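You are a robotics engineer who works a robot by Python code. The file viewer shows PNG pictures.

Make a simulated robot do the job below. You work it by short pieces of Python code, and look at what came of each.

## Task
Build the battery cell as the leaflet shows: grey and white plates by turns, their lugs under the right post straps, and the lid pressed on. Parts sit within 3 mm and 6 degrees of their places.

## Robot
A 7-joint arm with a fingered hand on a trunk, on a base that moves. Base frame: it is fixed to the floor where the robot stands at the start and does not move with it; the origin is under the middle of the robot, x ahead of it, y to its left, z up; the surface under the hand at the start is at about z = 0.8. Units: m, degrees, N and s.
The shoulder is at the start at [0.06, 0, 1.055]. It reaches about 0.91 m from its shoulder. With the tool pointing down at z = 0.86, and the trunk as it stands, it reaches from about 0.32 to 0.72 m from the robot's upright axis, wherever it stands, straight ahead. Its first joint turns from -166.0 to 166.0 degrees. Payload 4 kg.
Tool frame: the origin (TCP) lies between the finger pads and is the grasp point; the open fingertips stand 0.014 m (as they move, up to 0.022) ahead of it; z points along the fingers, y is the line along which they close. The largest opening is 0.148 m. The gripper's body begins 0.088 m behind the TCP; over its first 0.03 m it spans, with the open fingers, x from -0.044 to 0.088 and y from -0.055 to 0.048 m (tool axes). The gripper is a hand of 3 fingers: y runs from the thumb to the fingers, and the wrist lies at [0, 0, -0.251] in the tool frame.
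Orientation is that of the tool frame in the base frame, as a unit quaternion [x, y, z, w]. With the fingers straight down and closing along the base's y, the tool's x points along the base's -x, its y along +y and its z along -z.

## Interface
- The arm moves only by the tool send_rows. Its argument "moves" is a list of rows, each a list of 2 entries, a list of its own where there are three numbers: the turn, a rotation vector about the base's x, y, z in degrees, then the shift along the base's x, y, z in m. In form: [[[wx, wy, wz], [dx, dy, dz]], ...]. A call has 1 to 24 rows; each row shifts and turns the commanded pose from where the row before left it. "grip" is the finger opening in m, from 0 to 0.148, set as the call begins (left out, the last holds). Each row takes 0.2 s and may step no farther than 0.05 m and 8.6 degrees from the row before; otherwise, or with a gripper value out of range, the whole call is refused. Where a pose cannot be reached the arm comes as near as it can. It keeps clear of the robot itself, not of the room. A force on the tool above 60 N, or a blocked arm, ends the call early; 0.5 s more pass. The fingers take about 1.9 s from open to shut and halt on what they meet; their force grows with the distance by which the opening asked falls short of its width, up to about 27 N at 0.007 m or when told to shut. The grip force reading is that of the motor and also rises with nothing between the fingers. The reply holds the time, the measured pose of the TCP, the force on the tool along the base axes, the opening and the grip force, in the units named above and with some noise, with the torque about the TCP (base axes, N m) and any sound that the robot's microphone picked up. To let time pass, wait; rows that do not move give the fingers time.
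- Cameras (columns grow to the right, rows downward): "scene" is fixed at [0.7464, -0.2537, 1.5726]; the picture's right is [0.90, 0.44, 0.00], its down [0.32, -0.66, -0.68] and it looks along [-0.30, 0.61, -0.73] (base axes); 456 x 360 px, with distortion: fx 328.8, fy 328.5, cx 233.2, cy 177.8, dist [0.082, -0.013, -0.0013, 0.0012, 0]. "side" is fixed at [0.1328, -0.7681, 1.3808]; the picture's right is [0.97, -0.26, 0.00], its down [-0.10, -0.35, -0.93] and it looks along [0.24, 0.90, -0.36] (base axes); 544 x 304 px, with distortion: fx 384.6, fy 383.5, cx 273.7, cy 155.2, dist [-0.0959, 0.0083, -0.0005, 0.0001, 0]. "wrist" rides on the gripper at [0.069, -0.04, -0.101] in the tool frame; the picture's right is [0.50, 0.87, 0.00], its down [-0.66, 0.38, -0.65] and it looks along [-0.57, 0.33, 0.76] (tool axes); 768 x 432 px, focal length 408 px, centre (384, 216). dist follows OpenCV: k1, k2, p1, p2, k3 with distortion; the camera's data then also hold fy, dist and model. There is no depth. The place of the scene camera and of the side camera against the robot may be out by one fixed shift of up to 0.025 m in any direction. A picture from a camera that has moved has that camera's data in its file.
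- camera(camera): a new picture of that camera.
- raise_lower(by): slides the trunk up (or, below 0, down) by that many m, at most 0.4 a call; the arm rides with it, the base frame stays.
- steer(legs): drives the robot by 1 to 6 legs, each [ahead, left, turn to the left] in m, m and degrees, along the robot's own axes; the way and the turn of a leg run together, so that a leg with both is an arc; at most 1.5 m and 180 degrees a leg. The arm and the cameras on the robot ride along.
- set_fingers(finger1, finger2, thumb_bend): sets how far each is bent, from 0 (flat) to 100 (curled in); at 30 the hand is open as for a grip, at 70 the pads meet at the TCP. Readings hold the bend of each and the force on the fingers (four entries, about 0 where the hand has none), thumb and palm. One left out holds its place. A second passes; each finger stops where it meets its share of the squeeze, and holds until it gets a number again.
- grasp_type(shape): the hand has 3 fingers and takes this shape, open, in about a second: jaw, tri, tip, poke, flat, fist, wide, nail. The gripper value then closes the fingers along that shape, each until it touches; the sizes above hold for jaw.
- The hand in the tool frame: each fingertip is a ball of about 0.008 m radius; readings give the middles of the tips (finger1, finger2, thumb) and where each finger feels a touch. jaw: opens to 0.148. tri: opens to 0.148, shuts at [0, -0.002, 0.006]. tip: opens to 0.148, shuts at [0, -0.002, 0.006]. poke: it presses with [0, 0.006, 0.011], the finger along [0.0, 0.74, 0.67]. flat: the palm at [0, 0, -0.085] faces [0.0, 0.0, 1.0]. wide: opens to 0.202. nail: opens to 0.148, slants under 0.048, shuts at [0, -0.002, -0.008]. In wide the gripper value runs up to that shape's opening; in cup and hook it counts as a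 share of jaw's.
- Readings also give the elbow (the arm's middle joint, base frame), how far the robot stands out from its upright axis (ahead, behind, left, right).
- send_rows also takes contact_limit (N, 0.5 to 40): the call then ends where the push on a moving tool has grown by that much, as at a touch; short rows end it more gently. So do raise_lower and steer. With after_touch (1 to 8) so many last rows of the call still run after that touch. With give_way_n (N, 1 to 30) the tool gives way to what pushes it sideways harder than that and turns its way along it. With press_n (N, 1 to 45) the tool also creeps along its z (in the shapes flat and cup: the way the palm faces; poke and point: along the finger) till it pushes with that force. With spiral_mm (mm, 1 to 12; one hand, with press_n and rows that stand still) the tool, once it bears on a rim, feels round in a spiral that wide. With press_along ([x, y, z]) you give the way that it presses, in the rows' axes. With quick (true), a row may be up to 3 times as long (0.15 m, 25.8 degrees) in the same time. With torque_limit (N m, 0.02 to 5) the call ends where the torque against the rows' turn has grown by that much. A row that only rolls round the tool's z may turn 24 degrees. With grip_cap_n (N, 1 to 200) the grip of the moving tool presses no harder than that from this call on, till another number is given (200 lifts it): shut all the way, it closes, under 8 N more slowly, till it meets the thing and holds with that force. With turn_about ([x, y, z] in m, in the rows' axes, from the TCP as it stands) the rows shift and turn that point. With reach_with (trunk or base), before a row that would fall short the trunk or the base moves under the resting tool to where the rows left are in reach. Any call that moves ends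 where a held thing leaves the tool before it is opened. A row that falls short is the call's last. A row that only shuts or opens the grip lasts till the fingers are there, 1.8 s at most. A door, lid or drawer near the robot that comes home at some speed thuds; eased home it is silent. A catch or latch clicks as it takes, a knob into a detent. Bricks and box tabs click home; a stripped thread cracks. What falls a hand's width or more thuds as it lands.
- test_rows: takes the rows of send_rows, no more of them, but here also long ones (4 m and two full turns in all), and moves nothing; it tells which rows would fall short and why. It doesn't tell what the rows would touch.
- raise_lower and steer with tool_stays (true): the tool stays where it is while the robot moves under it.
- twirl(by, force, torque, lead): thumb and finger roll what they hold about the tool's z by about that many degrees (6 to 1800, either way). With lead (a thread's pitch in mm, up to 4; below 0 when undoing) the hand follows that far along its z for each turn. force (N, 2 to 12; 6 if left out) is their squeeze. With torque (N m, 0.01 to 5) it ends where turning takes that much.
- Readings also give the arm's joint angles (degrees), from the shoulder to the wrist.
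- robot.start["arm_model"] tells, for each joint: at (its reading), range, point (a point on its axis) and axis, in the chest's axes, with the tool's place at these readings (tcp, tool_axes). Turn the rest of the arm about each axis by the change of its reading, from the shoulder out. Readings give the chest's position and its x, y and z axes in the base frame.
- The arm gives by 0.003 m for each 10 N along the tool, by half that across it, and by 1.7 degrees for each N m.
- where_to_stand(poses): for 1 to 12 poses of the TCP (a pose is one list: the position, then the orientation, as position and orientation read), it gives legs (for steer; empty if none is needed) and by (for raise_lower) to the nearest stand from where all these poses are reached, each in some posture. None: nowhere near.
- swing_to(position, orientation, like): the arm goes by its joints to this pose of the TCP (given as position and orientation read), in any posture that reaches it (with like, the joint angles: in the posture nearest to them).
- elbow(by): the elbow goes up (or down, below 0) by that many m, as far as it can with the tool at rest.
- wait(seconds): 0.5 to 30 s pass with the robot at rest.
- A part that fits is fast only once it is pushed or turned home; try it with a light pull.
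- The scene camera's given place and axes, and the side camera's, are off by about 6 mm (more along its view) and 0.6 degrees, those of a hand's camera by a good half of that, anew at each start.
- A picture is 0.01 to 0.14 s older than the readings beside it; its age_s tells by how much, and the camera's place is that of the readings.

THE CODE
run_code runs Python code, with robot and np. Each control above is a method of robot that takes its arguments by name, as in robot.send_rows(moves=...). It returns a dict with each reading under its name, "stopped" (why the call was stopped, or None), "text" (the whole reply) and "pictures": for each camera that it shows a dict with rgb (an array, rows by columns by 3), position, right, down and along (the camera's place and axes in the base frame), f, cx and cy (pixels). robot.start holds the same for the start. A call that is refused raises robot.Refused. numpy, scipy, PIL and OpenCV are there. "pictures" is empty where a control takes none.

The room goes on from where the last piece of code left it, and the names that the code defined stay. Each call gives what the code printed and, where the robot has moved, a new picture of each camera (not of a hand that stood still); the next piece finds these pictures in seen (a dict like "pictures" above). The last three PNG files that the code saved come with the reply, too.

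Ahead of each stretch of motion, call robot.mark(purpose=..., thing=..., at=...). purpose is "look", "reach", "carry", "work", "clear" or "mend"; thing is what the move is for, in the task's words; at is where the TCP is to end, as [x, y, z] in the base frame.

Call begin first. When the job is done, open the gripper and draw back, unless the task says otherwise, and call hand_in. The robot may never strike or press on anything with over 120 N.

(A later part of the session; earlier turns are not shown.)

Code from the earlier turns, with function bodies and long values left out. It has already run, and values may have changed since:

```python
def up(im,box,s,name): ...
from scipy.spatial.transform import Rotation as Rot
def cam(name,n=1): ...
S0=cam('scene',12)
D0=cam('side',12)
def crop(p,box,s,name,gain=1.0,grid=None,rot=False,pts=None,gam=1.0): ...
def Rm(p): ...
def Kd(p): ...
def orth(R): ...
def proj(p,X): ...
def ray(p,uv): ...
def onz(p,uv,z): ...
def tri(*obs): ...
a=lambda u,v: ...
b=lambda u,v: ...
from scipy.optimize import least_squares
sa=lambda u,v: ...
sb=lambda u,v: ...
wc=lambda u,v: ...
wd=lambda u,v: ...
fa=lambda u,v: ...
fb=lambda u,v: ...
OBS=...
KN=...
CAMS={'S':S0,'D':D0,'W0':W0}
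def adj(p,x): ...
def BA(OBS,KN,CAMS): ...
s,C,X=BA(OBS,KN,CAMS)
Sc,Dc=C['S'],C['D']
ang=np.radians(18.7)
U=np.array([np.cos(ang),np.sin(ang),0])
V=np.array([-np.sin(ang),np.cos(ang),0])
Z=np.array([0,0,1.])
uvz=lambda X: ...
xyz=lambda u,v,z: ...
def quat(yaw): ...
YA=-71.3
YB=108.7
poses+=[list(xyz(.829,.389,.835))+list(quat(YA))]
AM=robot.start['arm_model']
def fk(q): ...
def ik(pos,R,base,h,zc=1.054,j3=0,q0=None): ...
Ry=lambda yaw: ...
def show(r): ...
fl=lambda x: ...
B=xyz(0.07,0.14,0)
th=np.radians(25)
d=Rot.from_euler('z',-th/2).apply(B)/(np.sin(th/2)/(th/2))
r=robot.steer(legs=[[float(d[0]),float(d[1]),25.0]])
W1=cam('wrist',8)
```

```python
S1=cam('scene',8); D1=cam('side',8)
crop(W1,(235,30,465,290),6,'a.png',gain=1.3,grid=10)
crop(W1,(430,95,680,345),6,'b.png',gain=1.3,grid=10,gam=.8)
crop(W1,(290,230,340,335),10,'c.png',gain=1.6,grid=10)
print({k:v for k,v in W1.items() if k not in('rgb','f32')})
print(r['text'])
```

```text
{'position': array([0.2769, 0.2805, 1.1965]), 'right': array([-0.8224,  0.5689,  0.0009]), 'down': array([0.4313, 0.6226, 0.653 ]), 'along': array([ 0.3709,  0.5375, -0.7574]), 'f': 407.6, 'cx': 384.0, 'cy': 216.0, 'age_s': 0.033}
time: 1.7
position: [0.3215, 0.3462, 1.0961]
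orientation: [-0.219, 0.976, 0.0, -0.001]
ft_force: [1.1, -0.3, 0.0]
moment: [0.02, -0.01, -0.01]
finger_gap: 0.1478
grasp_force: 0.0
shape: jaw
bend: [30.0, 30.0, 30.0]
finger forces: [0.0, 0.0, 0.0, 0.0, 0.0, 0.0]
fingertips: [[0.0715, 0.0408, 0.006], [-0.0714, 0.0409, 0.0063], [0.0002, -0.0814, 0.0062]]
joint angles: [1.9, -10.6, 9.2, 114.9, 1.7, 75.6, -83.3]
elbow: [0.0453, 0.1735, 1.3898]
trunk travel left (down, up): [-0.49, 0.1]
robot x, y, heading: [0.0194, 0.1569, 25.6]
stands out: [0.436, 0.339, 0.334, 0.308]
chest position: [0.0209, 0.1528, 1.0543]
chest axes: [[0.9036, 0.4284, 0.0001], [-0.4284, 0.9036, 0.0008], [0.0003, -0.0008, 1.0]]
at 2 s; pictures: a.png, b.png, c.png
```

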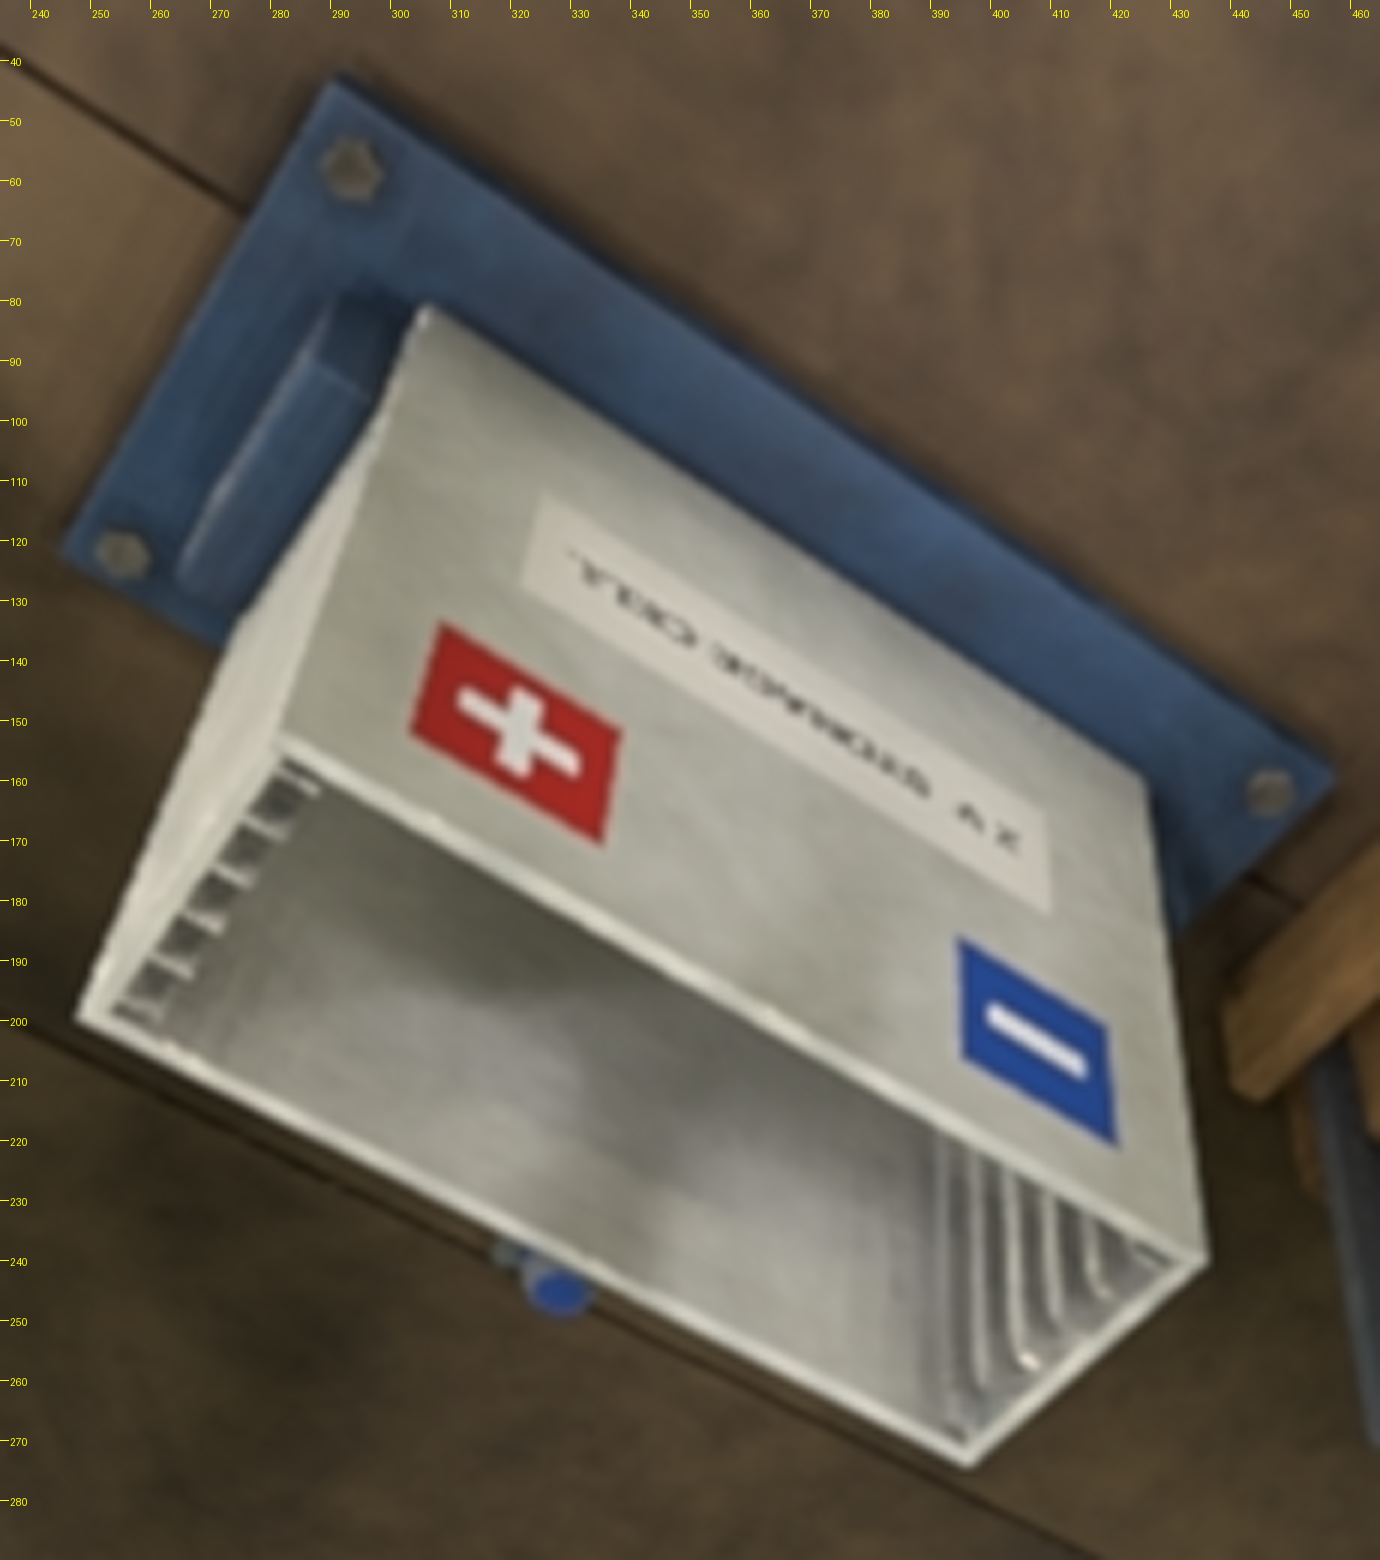

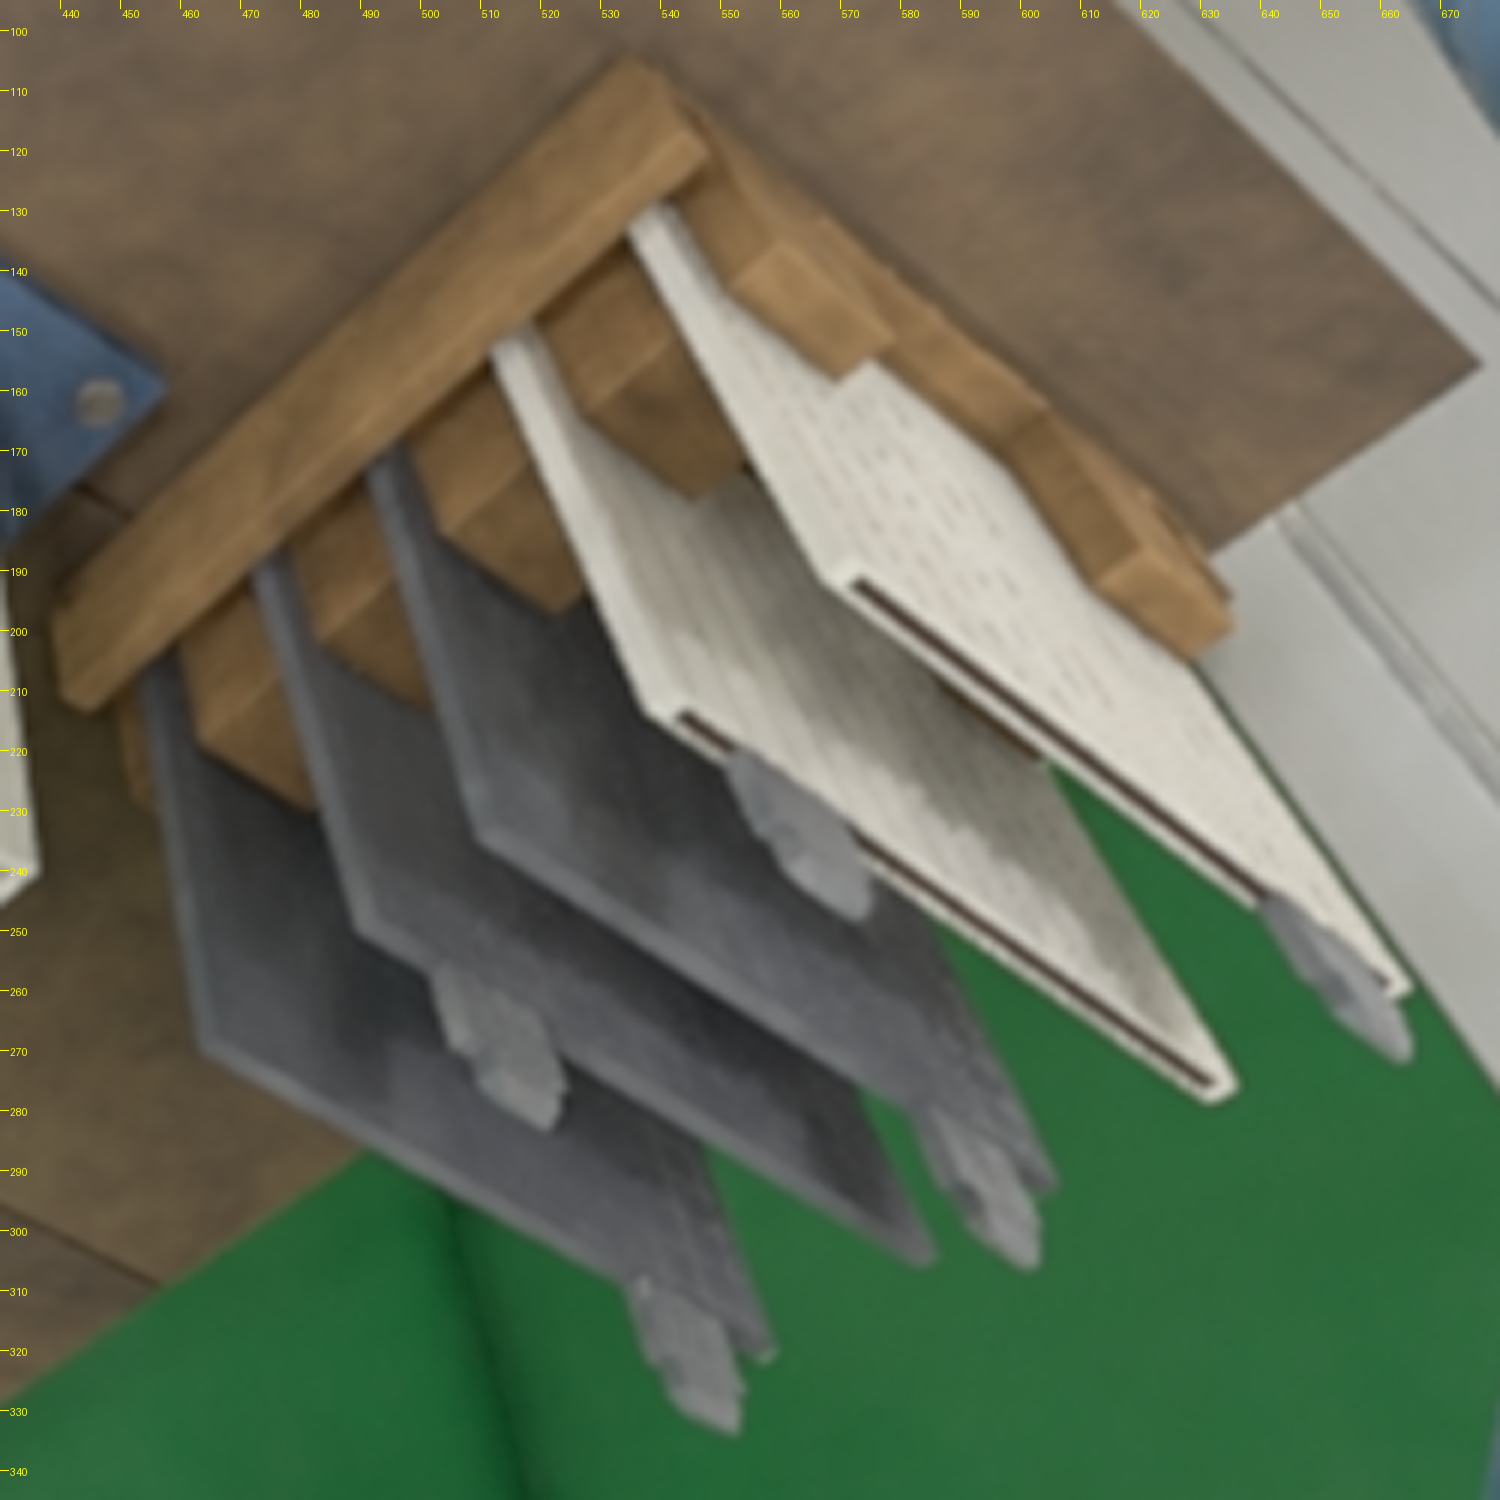

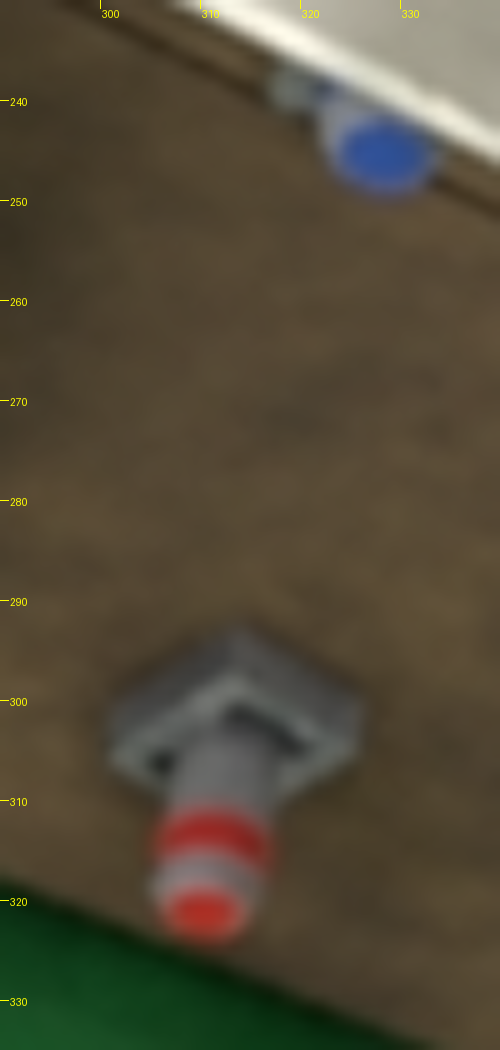

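```python
L=[robot.camera(camera='wrist')['pictures']['wrist'] for i in range(5)]
for p in L: print(p['position'],p['right'],p['along'])
print(robot.camera(camera='wrist')['text'])
e=lambda u,v:(235+u/6,30+v/6); g=lambda u,v:(430+u/6,95+v/6); h=lambda u,v:(290+u/10,230+v/10)
CAMS['W1']=W1
OBS['cFL'].append(('W1',e(1212,1261))); OBS['cBL'].append(('W1',e(968,1470))); OBS['cFR'].append(('W1',e(281,733))); OBS['cBR'].append(('W1',e(73,1020)))
OBS['red'].append(('W1',h(204,913))); OBS['blue'].append(('W1',h(383,155)))
OBS['boltFR']=[('W0',wd(377,159)),('W1',e(352,171))]; OBS['boltBR']=[('W0',wd(222,404)),('W1',e(122,554))]
OBS['plus']=[('W0',wd(744,536)),('W1',e(520,732)),('D',b(860,445))]
OBS['p1n'].append(('W1',g(838,573))); OBS['p2n'].append(('W1',g(660,705))); OBS['p3n'].append(('W1',g(487,830)))
OBS['p2f'].append(('W1',g(1226,1093)))
OBS['p1l'].append(('W1',g(1400,1052))); OBS['p3l'].append(('W1',g(1022,1260))); OBS['p5l'].append(('W1',g(715,1422)))
OBS['tFL']=[('S',a(40,297)),('W1',g(1483,365)),('D',b(18,528))]
s,C,X=BA(OBS,KN,CAMS)
print(s.x[:18].reshape(3,6),np.sqrt(np.mean(s.fun**2)))
for n in X: print(n,uvz(X[n]),[np.round(proj(C[c],X[n])[0]-uv,1) for c,uv in OBS[n]])
for nm,p0,p1 in (('p1',g(838,573),g(1405,993)),('p2',g(660,705),g(1226,1093)),('p3',g(487,830),g(1052,1188)),('p4',g(368,925),g(932,1260)),('p5',g(208,1045),g(770,1357))):
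    print(nm,uvz(onz(C['W1'],p0,.926)),uvz(onz(C['W1'],p1,.926)))
```

```text
[0.2769 0.2805 1.1965] [-0.8224  0.5689  0.0009] [ 0.3709  0.5375 -0.7574]
[0.2769 0.2805 1.1965] [-0.8224  0.5689  0.0009] [ 0.3709  0.5375 -0.7574]
[0.2769 0.2805 1.1965] [-0.8224  0.5689  0.0009] [ 0.3709  0.5375 -0.7574]
[0.2769 0.2805 1.1965] [-0.8224  0.5689  0.0009] [ 0.3709  0.5375 -0.7574]
[0.2769 0.2805 1.1965] [-0.8224  0.5689  0.0009] [ 0.3709  0.5375 -0.7574]
taken
[[10.6319 19.3421  8.6391  0.2329 -0.1398 -0.0716]
 [11.1465  9.4454 -0.3068 -0.2038  0.478   0.1035]
 [-3.4343  0.0115  0.6976 -0.2839 -0.2147  0.4838]] 0.5982285864942103
lidR [ 0.4355 -0.1007  0.8343] [array([-0.1,  0. ]), array([-0. ,  0.1]), array([0. , 0.1])]
lidB [ 0.4652 -0.0159  0.8341] [array([ 0.1, -0. ]), array([-0.3,  0.1]), array([-0.1,  0.1])]
cap [ 0.4507 -0.0583  0.8477] [array([ 0.1, -0.1]), array([-0.1,  0. ]), array([-0.1, -0. ])]
lfO [ 0.6169 -0.171   0.8471] [array([ 0.2, -0.1]), array([ 0.2, -0.3]), array([-0. , -0.2])]
lfR [ 0.6193 -0.202   0.8467] [array([0., 0.]), array([ 0.1, -0.2]), array([ 0. , -0.1])]
lfc1 [ 0.6061 -0.2436  0.8183] [array([-0.2,  0.4]), array([ 0. , -0.3]), array([0.2, 0. ])]
lfc2 [ 0.5944 -0.1014  0.817 ] [array([ 0.2, -0.3]), array([-0.1,  0.1]), array([-0.1, -0. ])]
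lfTL [0.7176 0.1502 1.0652] [array([-0.1, -0.3]), array([0.3, 0.4])]
cFL [0.5253 0.3615 0.9368] [array([ 0.4, -0.4]), array([-0.2, -0. ]), array([-0.1, -0.2])]
cBL [0.5826 0.3613 0.9373] [array([-0.1, -0.2]), array([0.5, 0.1]), array([ 0.1, -0. ])]
cFR [0.5266 0.21   0.9382] [array([0.2, 0.2]), array([0. , 0.4]), array([0.3, 0. ]), array([-0.1, -0. ])]
cBR [0.5828 0.2089 0.9388] [array([-0.3,  1.3]), array([0.2, 0.5]), array([ 0.1, -0. ])]
bFR [0.5051 0.1802 0.8024] [array([ 0.2, -0.9]), array([-0.4,  0.2]), array([-0.3, -0.1])]
red [0.8264 0.3941 0.8395] [array([0.2, 0. ]), array([ 0.5, -0.4]), array([ 0.5, -0.4]), array([-0.3, -0. ])]
blue [0.6747 0.3309 0.842 ] [array([-0. ,  0.3]), array([-0.3,  0. ]), array([-0. ,  0.1])]
p1n [0.4242 0.4199 0.9244] [array([0.4, 0.1]), array([-0.5, -0.4]), array([-0.1, -0.1])]
p2n [0.4536 0.4171 0.9274] [array([-0.4,  0.8]), array([-0.2, -0.1]), array([0. , 0.2])]
p3n [0.4838 0.4137 0.9303] [array([-0.9,  1.3]), array([0.3, 0.1]), array([0.1, 0.4])]
p1l [0.4224 0.5387 0.9495] [array([-0.1, -1. ]), array([-0.4,  0.3]), array([-0.2, -0.1])]
p3l [0.486  0.5381 0.9494] [array([-0. , -0.5]), array([-0.1,  0.2]), array([-0.1, -0.1])]
p5l [0.5443 0.5335 0.951 ] [array([-0.1,  0.1]), array([0.1, 0.2]), array([0. , 0.1])]
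p2f [0.452  0.5626 0.9242] [array([ 0.4, -0.5]), array([ 0.1, -0.2]), array([-0. , -0.2])]
boltFR [0.5133 0.1883 0.8121] [array([-0. ,  0.1]), array([ 0., -0.])]
boltBR [0.5947 0.1886 0.8128] [array([-0. ,  0.1]), array([ 0., -0.])]
plus [0.5255 0.2396 0.9103] [array([-0.1, -0.1]), array([0., 0.]), array([-0.1, -0.3])]
tFL [0.3522 0.5901 0.7983] [array([-0. ,  0.1]), array([0., 0.]), array([0.1, 0. ])]
p1 [0.4238 0.4186 0.926 ] [0.4209 0.5609 0.926 ]
p2 [0.454  0.4181 0.926 ] [0.4516 0.5604 0.926 ]
p3 [0.4856 0.417  0.926 ] [0.4835 0.5593 0.926 ]
p4 [0.5104 0.4177 0.926 ] [0.5082 0.56   0.926 ]
p5 [0.5454 0.4174 0.926 ] [0.544  0.5611 0.926 ]
at 2 s; pictures: none, as the robot has not moved
```

```python
from scipy.spatial.transform import Slerp
ST={'r':r}; LOG=[r]
def pose():
    r=ST['r']; return np.array(r['position']),Rot.from_quat(r['orientation'])
def do(r):
    ST['r']=r; LOG.append(r); show(r); return r
def yawR(yaw): return Rot.from_quat(quat(yaw))
def plan(wps,step=0.04,astep=7.5,n=None,ease=True,cmd0=None):
    """wps: list of (pos, Rot or yaw-turn in degrees about z or None). Rows along the polyline."""
    p0,R0=pose() if cmd0 is None else cmd0
    P=[p0]; Rs=[R0]; rv=[]
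    for p,R in wps:
        P.append(np.array(p,float))
        if R is None: w=np.zeros(3)
        elif isinstance(R,Rot): w=(R*Rs[-1].inv()).as_rotvec()
        else: w=np.radians([0,0,R])
        rv.append(w); Rs.append(Rot.from_rotvec(w)*Rs[-1])
    cost=[max(np.linalg.norm(P[i+1]-P[i])/step,np.degrees(np.linalg.norm(rv[i]))/astep,1e-6) for i in range(len(rv))]
    cum=np.r_[0,np.cumsum(cost)]; T=cum[-1]
    if n is None: n=int(np.ceil(T+(1 if ease and T>2 else 0)))
    w=np.ones(n)
    if ease and n>3: w[0]=w[-1]=0.5
    ts=np.cumsum(w)/w.sum()*T
    rows=[]; pp,Rp=p0,R0
    for t in ts:
        i=min(np.searchsorted(cum,t,side='left')-1,len(rv)-1); i=max(i,0); f=min((t-cum[i])/cost[i],1)
        p=P[i]+f*(P[i+1]-P[i]); R=Rot.from_rotvec(rv[i]*f)*Rs[i]
        rows.append([fl(np.degrees((R*Rp.inv()).as_rotvec())),fl(p-pp)]); pp,Rp=p,R
    return rows
def go(wps,step=0.04,astep=7.5,n=None,ease=True,still=0,**kw):
    rows=plan(wps,step,astep,n,ease)+[[[0,0,0],[0,0,0]]]*still
    return do(robot.send_rows(moves=rows,**kw))
wps=[(xyz(.50,.40,1.06),yawR(82)),(xyz(.542,.489,0.995),yawR(109.7))]
print(robot.test_rows(moves=plan(wps))['text'])
r=go(wps,grip=0.03)
W2=cam('wrist',8); r2=r; S2=cam('scene',8); D2=cam('side',8)
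crop(W2,(0,0,768,432),2,'a.png',gain=1.3,grid=50)
crop(S2,(190,10,290,130),9,'b.png',gain=1.3,grid=10)
crop(D2,(180,60,290,180),9,'c.png',gain=1.3,grid=10)
```

```text
every row is in reach
fingertips at the last pose, as now bent (base frame): [[0.342, 0.557, 0.989], [0.294, 0.69, 0.989], [0.434, 0.665, 0.989]]
stopped None; time 5.1; position [0.3571, 0.6376, 0.9951]; orientation [0.817, -0.576, 0.002, -0.002]; ft_force [0.0, 0.5, -0.8]; moment [-0.01, -0.01, -0.01]; finger_gap 0.0316; grasp_force 0.0; finger forces [0.0, 0.1, 0.0, 0.0, 0.0, 0.0]; fingertips [[0.0208, 0.0104, 0.0056], [-0.02, 0.0103, 0.005], [0.0002, -0.0238, 0.0054]]; joint angles [-17.2, 35.8, 25.5, 74.7, -15.5, 72.6, -131.3]; robot x, y, heading [0.0194, 0.1567, 25.5]; trunk travel left (down, up) [-0.49, 0.1]; 
uvz [0.5427 0.4895 0.9951] yaw 109.63 z [ 0.0056 -0.0009 -1.    ]
["joints allow a turn about the tool's z of: [340.0, -60.0]"]
at 5 s; pictures: scene, wrist, side, a.png, b.png, c.png
```

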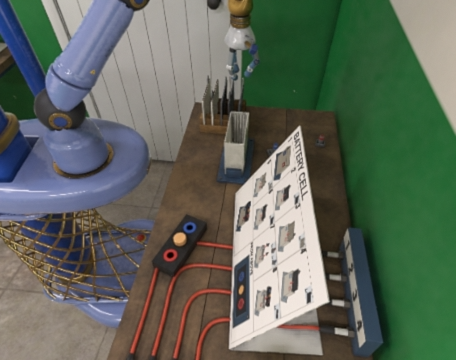

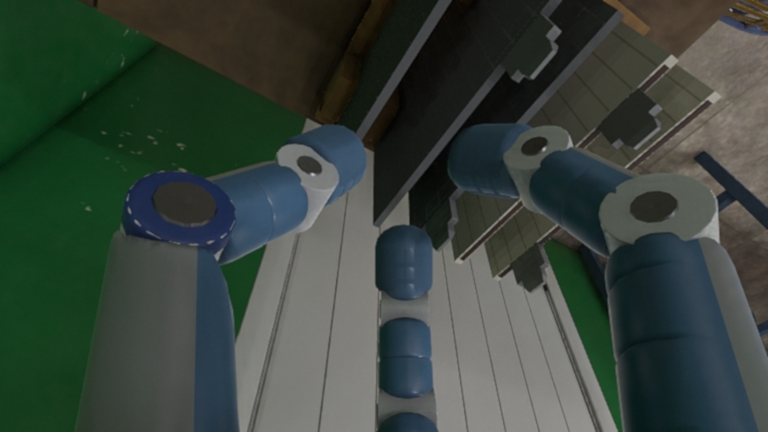

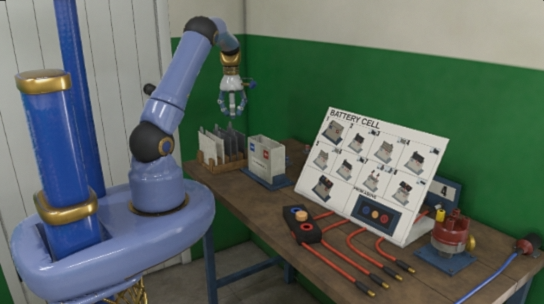

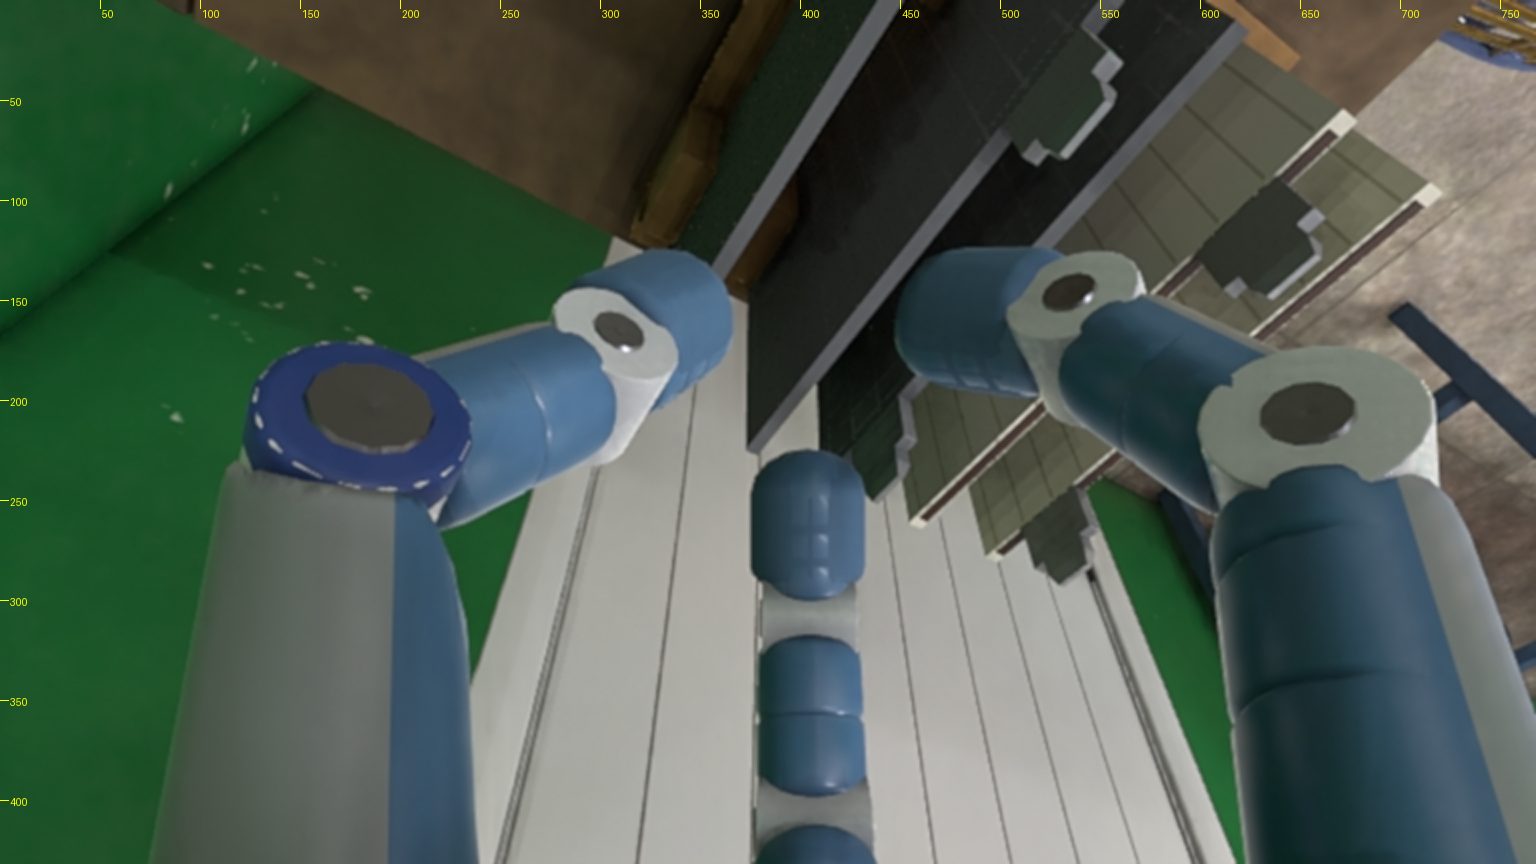

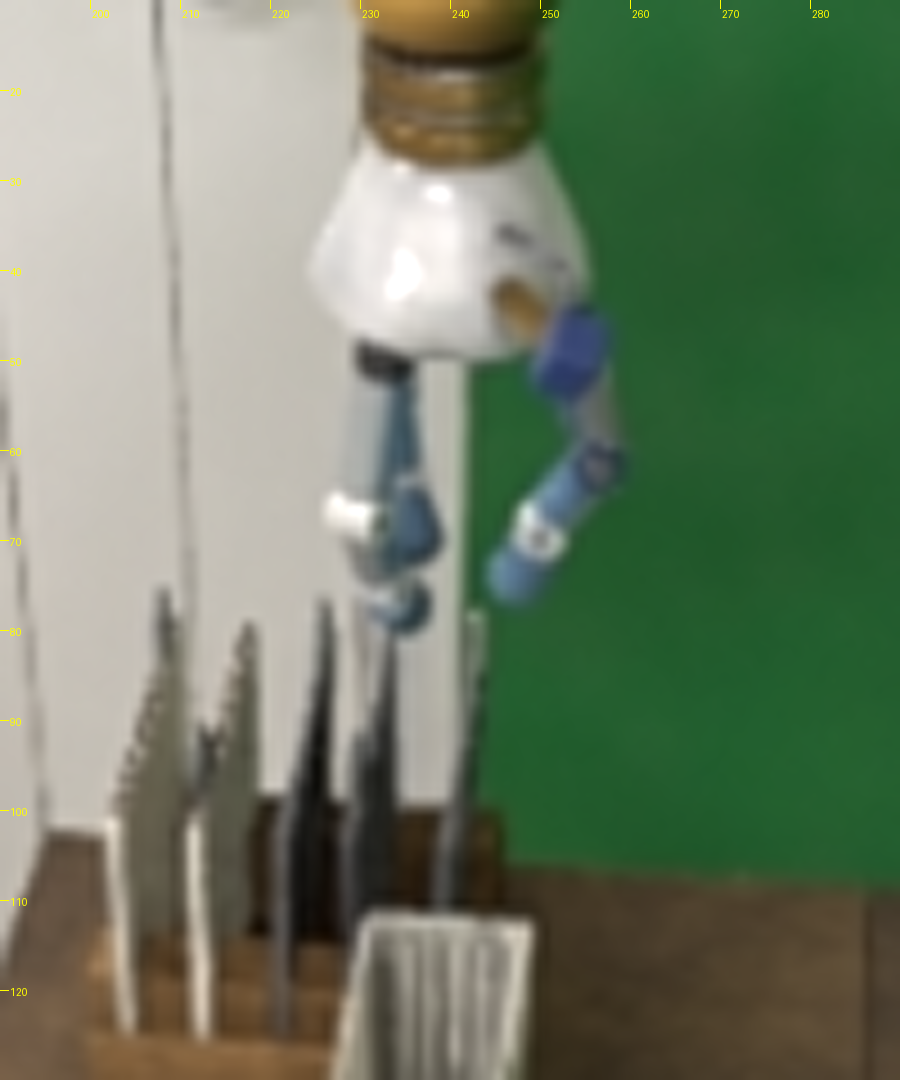

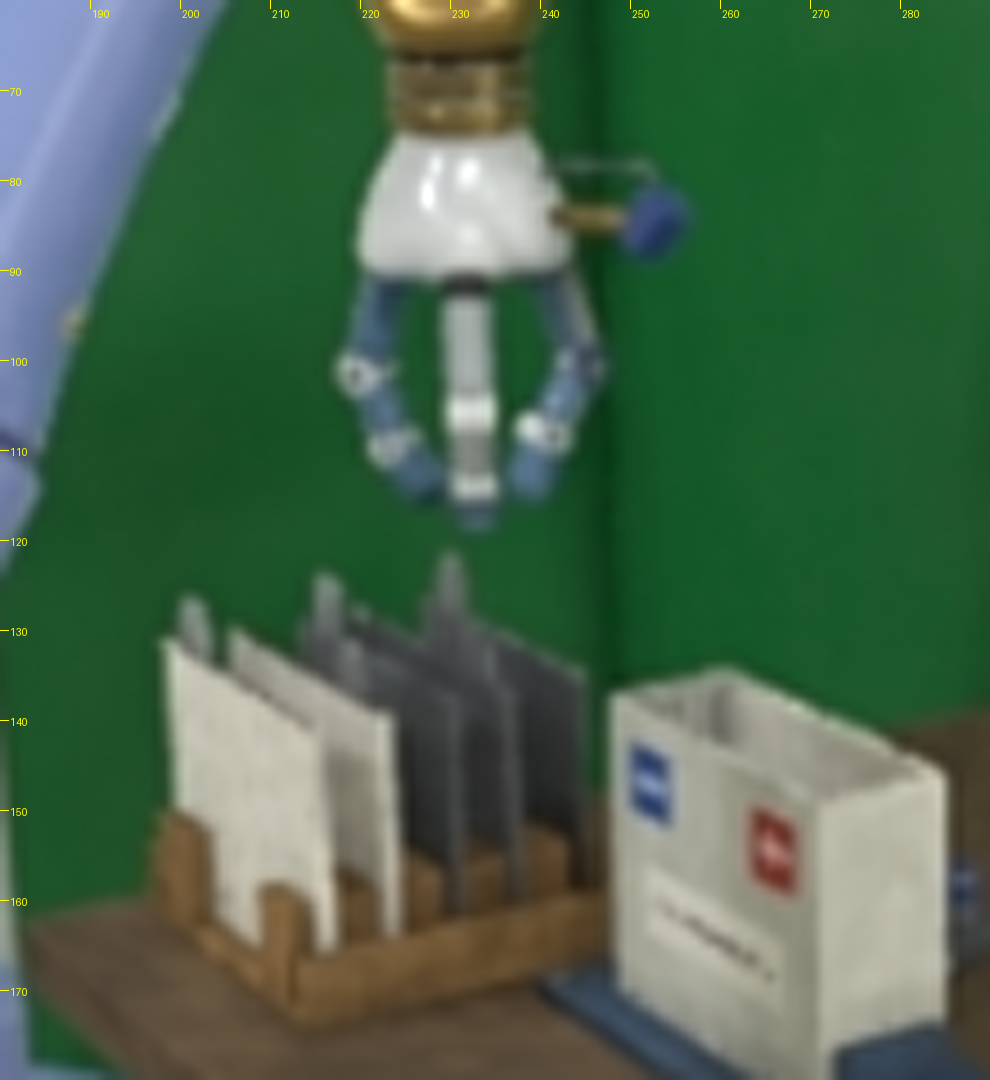

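```python
crop(W2,(340,0,560,270),6,'a.png',gain=1.8,grid=10,gam=.8)
crop(W2,(480,0,740,300),5,'b.png',gain=1.3,grid=10,gam=.8)
```

```text
at 5 s; pictures: a.png, b.png
```

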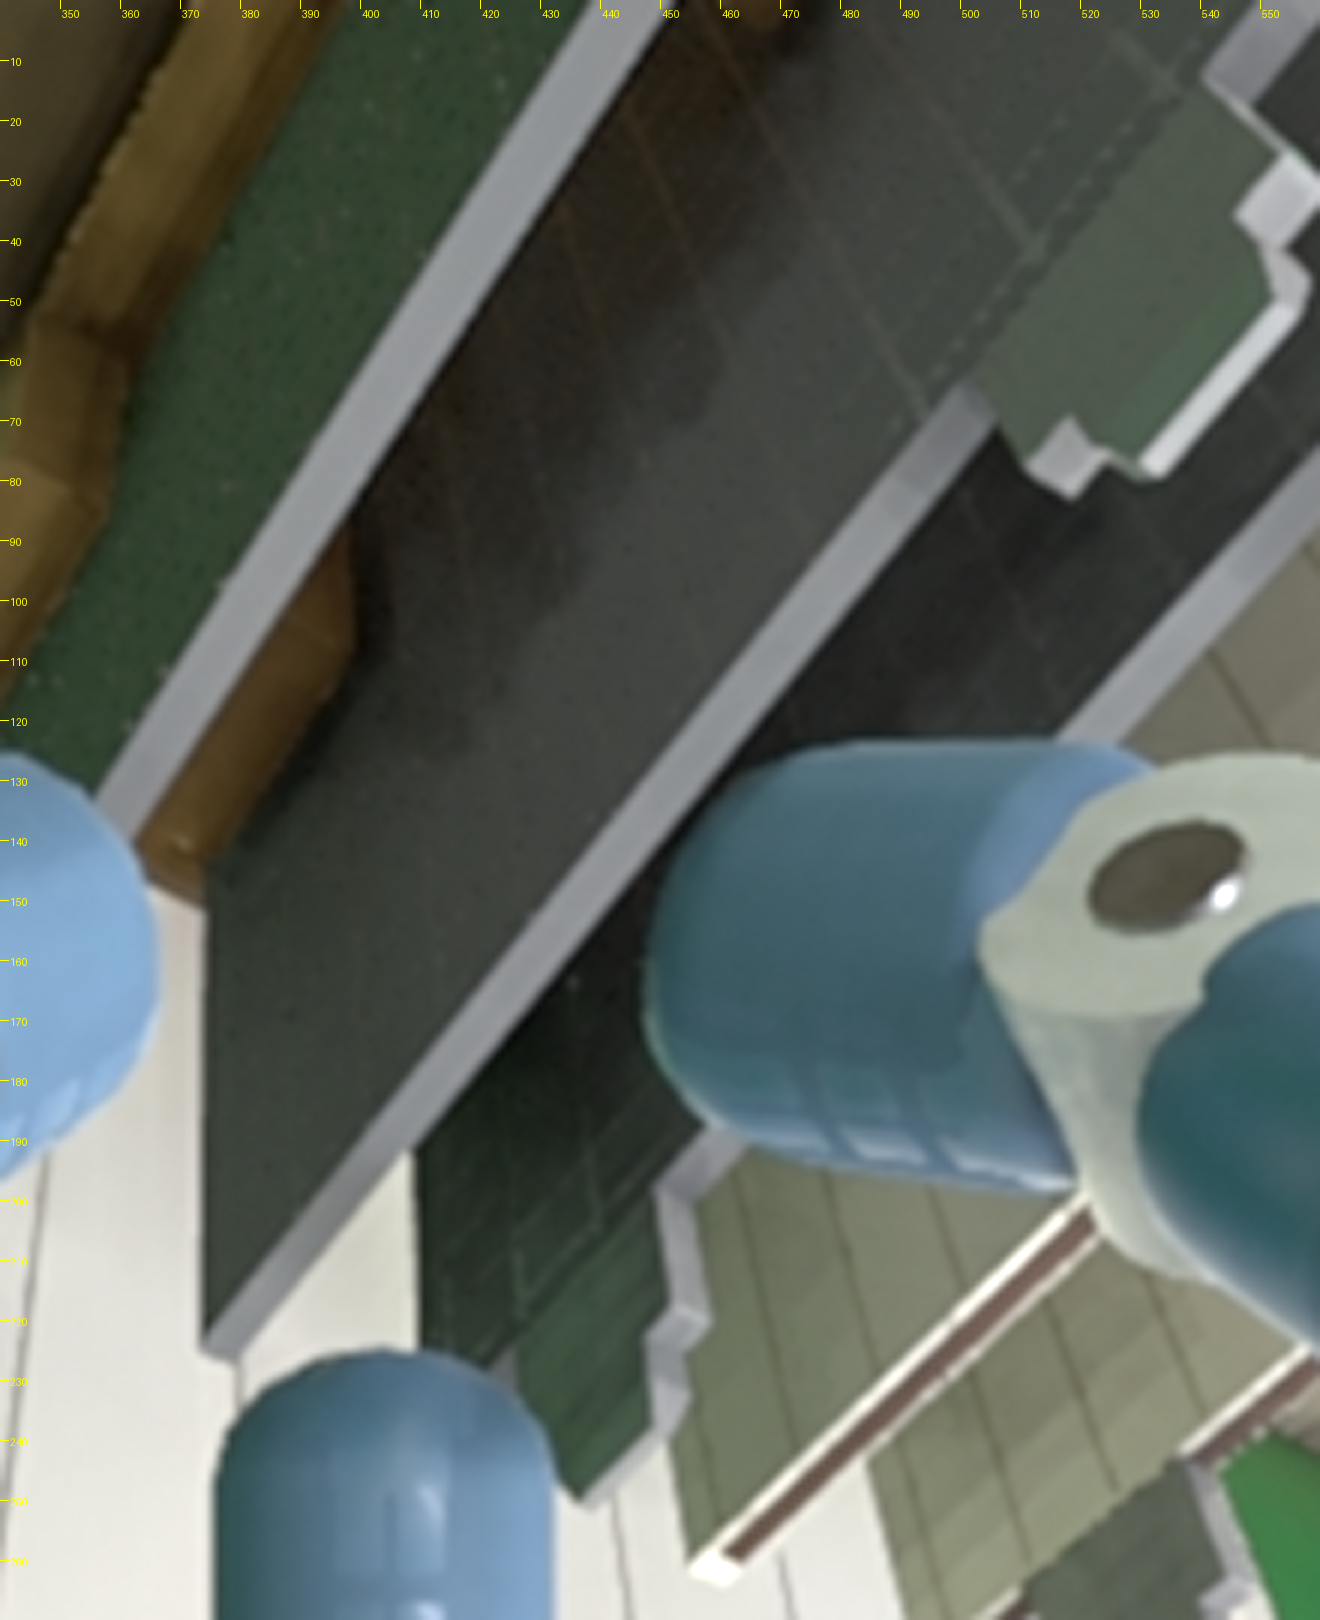

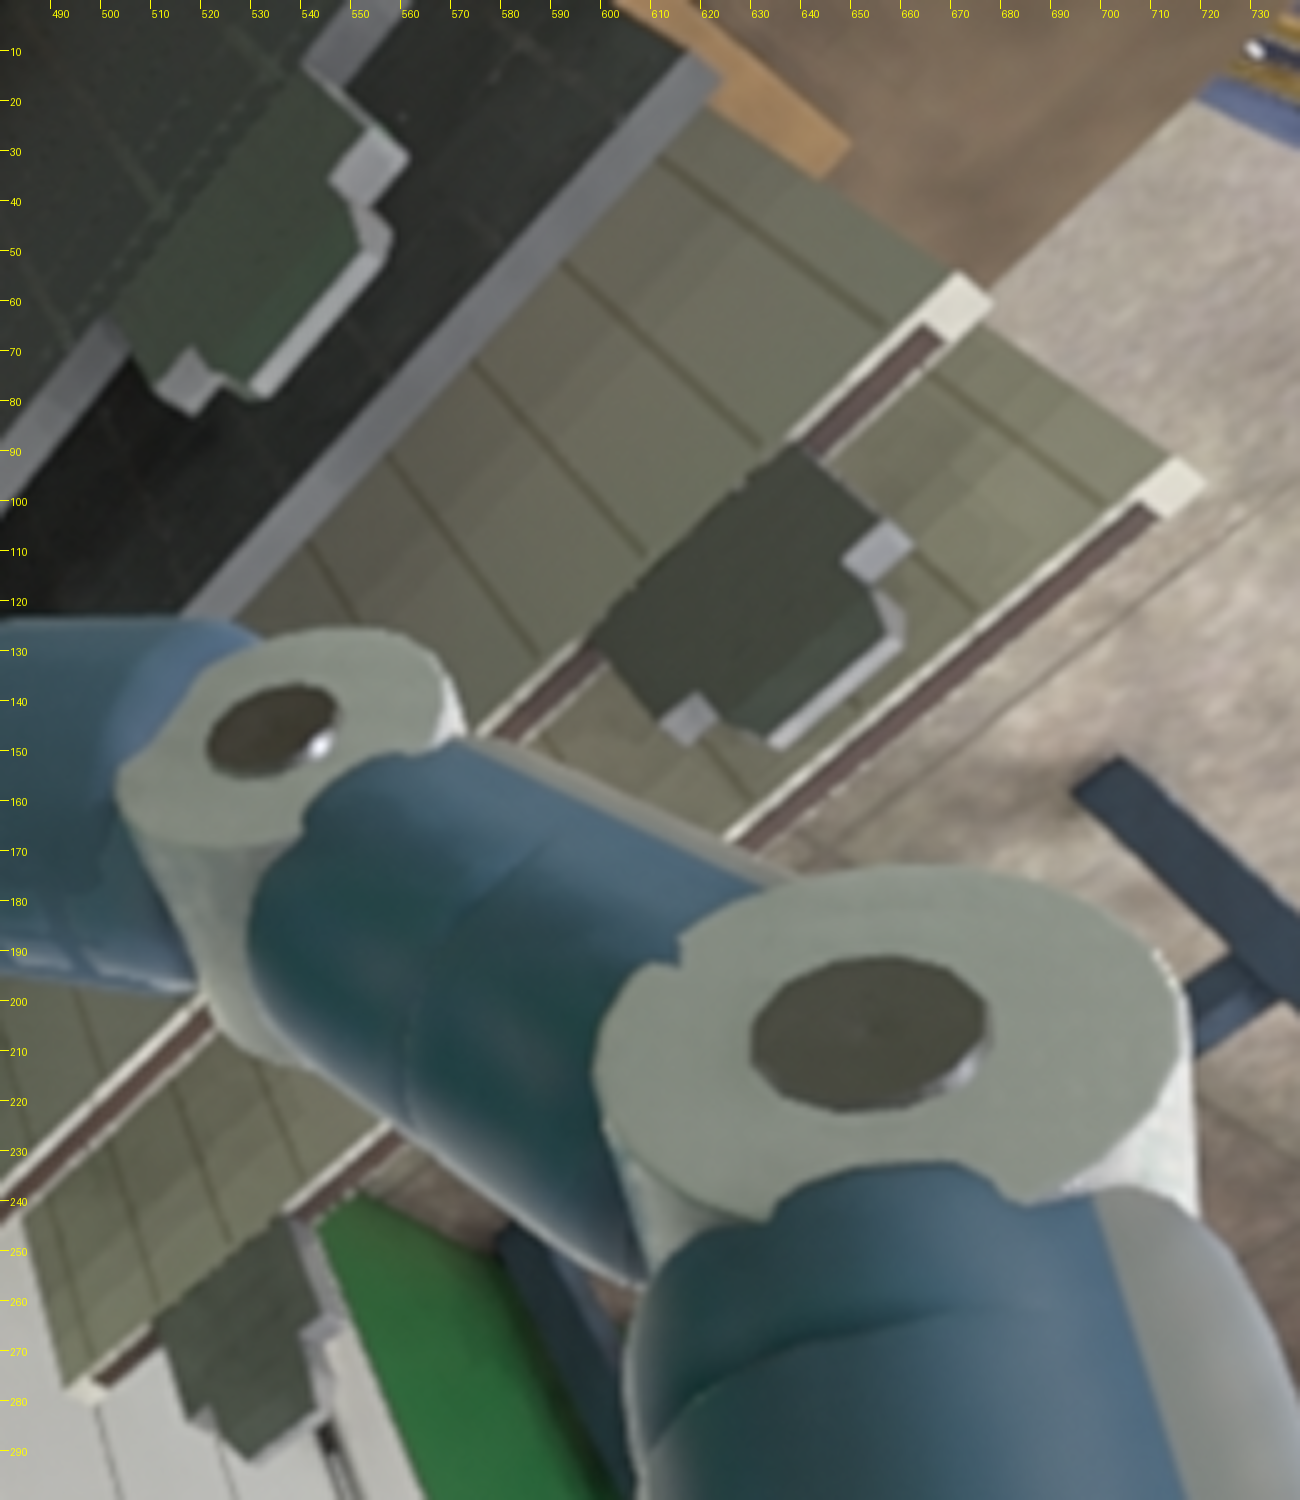

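```python
def BA(OBS,KN,CAMS,extra=None,sig=0.4):
    names=list(OBS); X0=np.array([tri(*[(CAMS[c],uv) for c,uv in OBS[n]])[0] for n in names])
    ws=[c for c in CAMS if c[0]=='W']; nw=len(ws)
    def cams(x):
        o={}
        for c,p in CAMS.items():
            if c[0]=='S': o[c]=adj(p,x[0:6])
            elif c[0]=='D': o[c]=adj(p,x[6:12])
            else:
                i=ws.index(c); o[c]=adj(p,x[12:18]+x[18+6*i:24+6*i])
        return o
    k=18+6*nw
    byc={c:([i for i,n in enumerate(names) for cc,uv in OBS[n] if cc==c],np.array([uv for n in names for cc,uv in OBS[n] if cc==c])) for c in CAMS}
    def f(x):
        C=cams(x); X=x[k:].reshape(-1,3); r=[]
        for c,(ii,uv) in byc.items():
            if len(ii): r+=list(((proj(C[c],X[ii])-uv)/(sig if c[0]=='W' else 0.6)).ravel())
        for c,uv,Xi in KN: r+=list((proj(C[c],Xi)[0]-uv)/0.8)
        r+=list(x[0:3]/15)+list(x[3:6]/.6)+list(x[6:9]/15)+list(x[9:12]/.6)+list(x[12:15]/3)+list(x[15:18]/.35)
        r+=list((x[18:k].reshape(-1,6)/np.array([.5,.5,.5,.1,.1,.1])).ravel())
        if extra: r+=list(extra(dict(zip(names,X)),C))
        return np.array(r)
    s=least_squares(f,np.r_[np.zeros(k),X0.ravel()],x_scale='jac',loss='soft_l1')
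    cov=np.linalg.inv(s.jac.T@s.jac); print('mount',s.x[12:18],'+-',np.sqrt(np.diag(cov))[12:18]); print(s.x[18:k].reshape(-1,6))
    return s,cams(s.x),dict(zip(names,s.x[k:].reshape(-1,3)))
i2=lambda u,v:(340+u/6,v/6); j2=lambda u,v:(480+u/5,v/5)
CAMS['W2']=W2
for n in ('p1n','p2n','p3n','p2f'): OBS.pop(n)
OBS['p1sn']=[('W1',g(856,581)),('W2',j2(1147,509))]; OBS['p1sf']=[('W1',g(1388,985)),('W2',j2(98,1383))]
OBS['p2sn']=[('W1',g(679,714)),('W2',j2(932,331))]; OBS['p2sf']=[('W1',g(1213,1085)),('W2',i2(733,1558))]
OBS['p1nb']=[('W1',g(820,581)),('W2',j2(1176,455))]; OBS['p2nb']=[('W1',g(645,715)),('W2',j2(957,270))]; OBS['p3nb']=[('W1',g(476,840)),('W2',j2(688,48))]
OBS['p2fb']=[('W1',g(1213,1106)),('W2',i2(688,1568))]; OBS['p2ff']=[('W1',g(1241,1086)),('W2',i2(722,1588))]
OBS['p4fb']=[('W1',g(923,1270)),('W2',i2(202,1350))]; OBS['p4ff']=[('W1',g(942,1253)),('W2',i2(232,1362))]
def tipsW(r):
    return np.array(r['fingertips'])@Rot.from_quat(r['orientation']).as_matrix().T+r['position']
def ex(X,C):
    z=[X[n][2] for n in ('cFL','cBL','cFR','cBR')]; z2=[X[n][2] for n in ('p1nb','p2nb','p3nb','p2fb','p2ff','p4fb','p4ff')]
    return list((np.array(z)-np.mean(z))/.0002)+list((np.array(z2)-np.mean(z2))/.0002)
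s,C,X=BA(OBS,KN,CAMS,ex)
print(s.x[:18].reshape(3,6),np.sqrt(np.mean(s.fun**2)))
for n in X: print(n,uvz(X[n]),[np.round(proj(C[c],X[n])[0]-uv,1) for c,uv in OBS[n]])
zt=X['p2nb'][2]
for q in [i2(585,0),i2(100,790),i2(678,0),i2(135,838),j2(688,48),j2(724,78),j2(957,270),j2(994,303),j2(1176,455),j2(1209,483)]: print(uvz(onz(C['W2'],q,zt)))
for q in [g(199,1052),g(762,1366)]: print('p5 W1',uvz(onz(C['W1'],q,zt)))
T2=tipsW(r2); print([uvz(t) for t in T2])
crop(W2,(270,100,560,320),5,'a.png',gain=1.5,grid=10,pts=proj(C['W2'],T2))
```

```text
mount [-4.7525 -0.7835  1.9916  0.0992  0.0528  0.3277] +- [1.6426 1.6068 1.7798 0.1729 0.1775 0.1594]
[[ 0.1233 -0.083  -0.0753 -0.0317 -0.0943  0.0077]
 [-0.2392  0.0235  0.0648  0.0126  0.1237 -0.0469]
 [ 0.0256  0.0375  0.0567  0.0264 -0.0049  0.0646]]
[[ 6.3497 17.8381  5.3343  0.359  -0.5734 -0.1246]
 [ 4.5888 11.4306  0.9207 -0.3318  0.0094  0.2673]
 [-4.7525 -0.7835  1.9916  0.0992  0.0528  0.3277]] 0.48699095076533905
lidR [ 0.4372 -0.1022  0.8355] [array([-0.1,  0.1]), array([ 0., -0.]), array([0., 0.])]
lidB [ 0.4673 -0.0178  0.8353] [array([-0.1,  0.1]), array([-0.3,  0.1]), array([-0.,  0.])]
cap [ 0.4525 -0.06    0.8489] [array([ 0.1, -0. ]), array([-0., -0.]), array([-0., -0.])]
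lfO [ 0.6183 -0.1731  0.8488] [array([ 0.2, -0.1]), array([ 0.2, -0.3]), array([-0. , -0.1])]
lfR [ 0.6205 -0.204   0.8482] [array([ 0., -0.]), array([ 0.1, -0.2]), array([ 0., -0.])]
lfc1 [ 0.6072 -0.2456  0.8198] [array([-0.2,  0.3]), array([ 0. , -0.2]), array([0.1, 0. ])]
lfc2 [ 0.5962 -0.1034  0.8185] [array([ 0.1, -0.3]), array([-0.1,  0.2]), array([-0.1, -0. ])]
lfTL [0.7199 0.1483 1.0669] [array([-0.1, -0.3]), array([0.2, 0.3])]
cFL [0.5286 0.3586 0.9386] [array([ 0.1, -0.3]), array([-0.3, -0.3]), array([-0., -0.])]
cBL [0.5863 0.3585 0.9386] [array([-0.3,  0. ]), array([0.5, 0. ]), array([0., 0.])]
cFR [0.5296 0.208  0.9386] [array([0.2, 0.6]), array([-0. ,  0.5]), array([0.4, 0. ]), array([-0.2,  0. ])]
cBR [0.5864 0.2068 0.9386] [array([-0.1,  1.9]), array([-0.2,  0.1]), array([ 0.3, -0. ])]
bFR [0.5084 0.178  0.8036] [array([ 0.1, -0.8]), array([-0.4,  0.1]), array([-0.1, -0. ])]
red [0.831  0.3904 0.8422] [array([0.2, 0.1]), array([ 0.5, -0.5]), array([ 0.2, -0.1]), array([-0.1, -0. ])]
blue [0.679  0.328  0.8436] [array([-0.1,  0.5]), array([-0.3,  0. ]), array([-0. ,  0.1])]
p1l [0.4276 0.5365 0.95  ] [array([-0.1, -0.8]), array([-0.3,  0.1]), array([-0.1, -0. ])]
p3l [0.4912 0.5357 0.9502] [array([ 0. , -0.3]), array([-0.,  0.]), array([-0., -0.])]
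p5l [0.5493 0.5308 0.952 ] [array([-0.1,  0.3]), array([0.1, 0.1]), array([0., 0.])]
boltFR [0.5174 0.1868 0.8118] [array([-0.,  0.]), array([ 0., -0.])]
boltBR [0.5985 0.1865 0.8134] [array([-0. ,  0.1]), array([ 0., -0.])]
plus [0.5289 0.2377 0.9106] [array([-0. , -0.1]), array([-0.,  0.]), array([-0.1, -0.2])]
tFL [0.3592 0.5891 0.7981] [array([0.2, 0.1]), array([ 0., -0.]), array([ 0.1, -0.1])]
p1sn [0.4276 0.4188 0.9274] [array([-0.1, -0. ]), array([0. , 0.1])]
p1sf [0.427  0.554  0.9271] [array([0., 0.]), array([ 0., -0.])]
p2sn [0.4575 0.4187 0.9275] [array([0.1, 0. ]), array([-0., -0.])]
p2sf [0.4569 0.5534 0.9277] [array([0.2, 0.2]), array([ 0. , -0.2])]
p1nb [0.4304 0.4146 0.9275] [array([-0. , -0.1]), array([-0.,  0.])]
p2nb [0.4603 0.4146 0.9276] [array([ 0.1, -0.3]), array([-0.1, -0.1])]
p3nb [0.4922 0.4148 0.9274] [array([0.2, 0.3]), array([ 0. , -0.1])]
p2fb [0.4596 0.5572 0.9275] [array([-0.1, -0.5]), array([-0.1,  0.1])]
p2ff [0.4547 0.5578 0.9274] [array([-0. ,  0.4]), array([0.1, 0. ])]
p4fb [0.5157 0.5572 0.9275] [array([-0.1, -0.4]), array([-0.1,  0.1])]
p4ff [0.5123 0.5572 0.9274] [array([-0.6,  0.8]), array([0.2, 0.2])]
[0.552  0.4471 0.9276]
[0.5514 0.511  0.9276]
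[0.5471 0.4441 0.9276]
[0.5471 0.5133 0.9276]
[0.4923 0.4148 0.9276]
[0.4882 0.4148 0.9276]
[0.4603 0.4146 0.9276]
[0.4553 0.4147 0.9276]
[0.4304 0.4146 0.9276]
[0.4256 0.4146 0.9276]
p5 W1 [0.5515 0.4144 0.9276]
p5 W1 [0.5518 0.5589 0.9276]
[array([0.5326, 0.4685, 0.9895]), array([0.5321, 0.5093, 0.99  ]), array([0.5665, 0.4896, 0.9898])]
at 5 s; pictures: a.png
```

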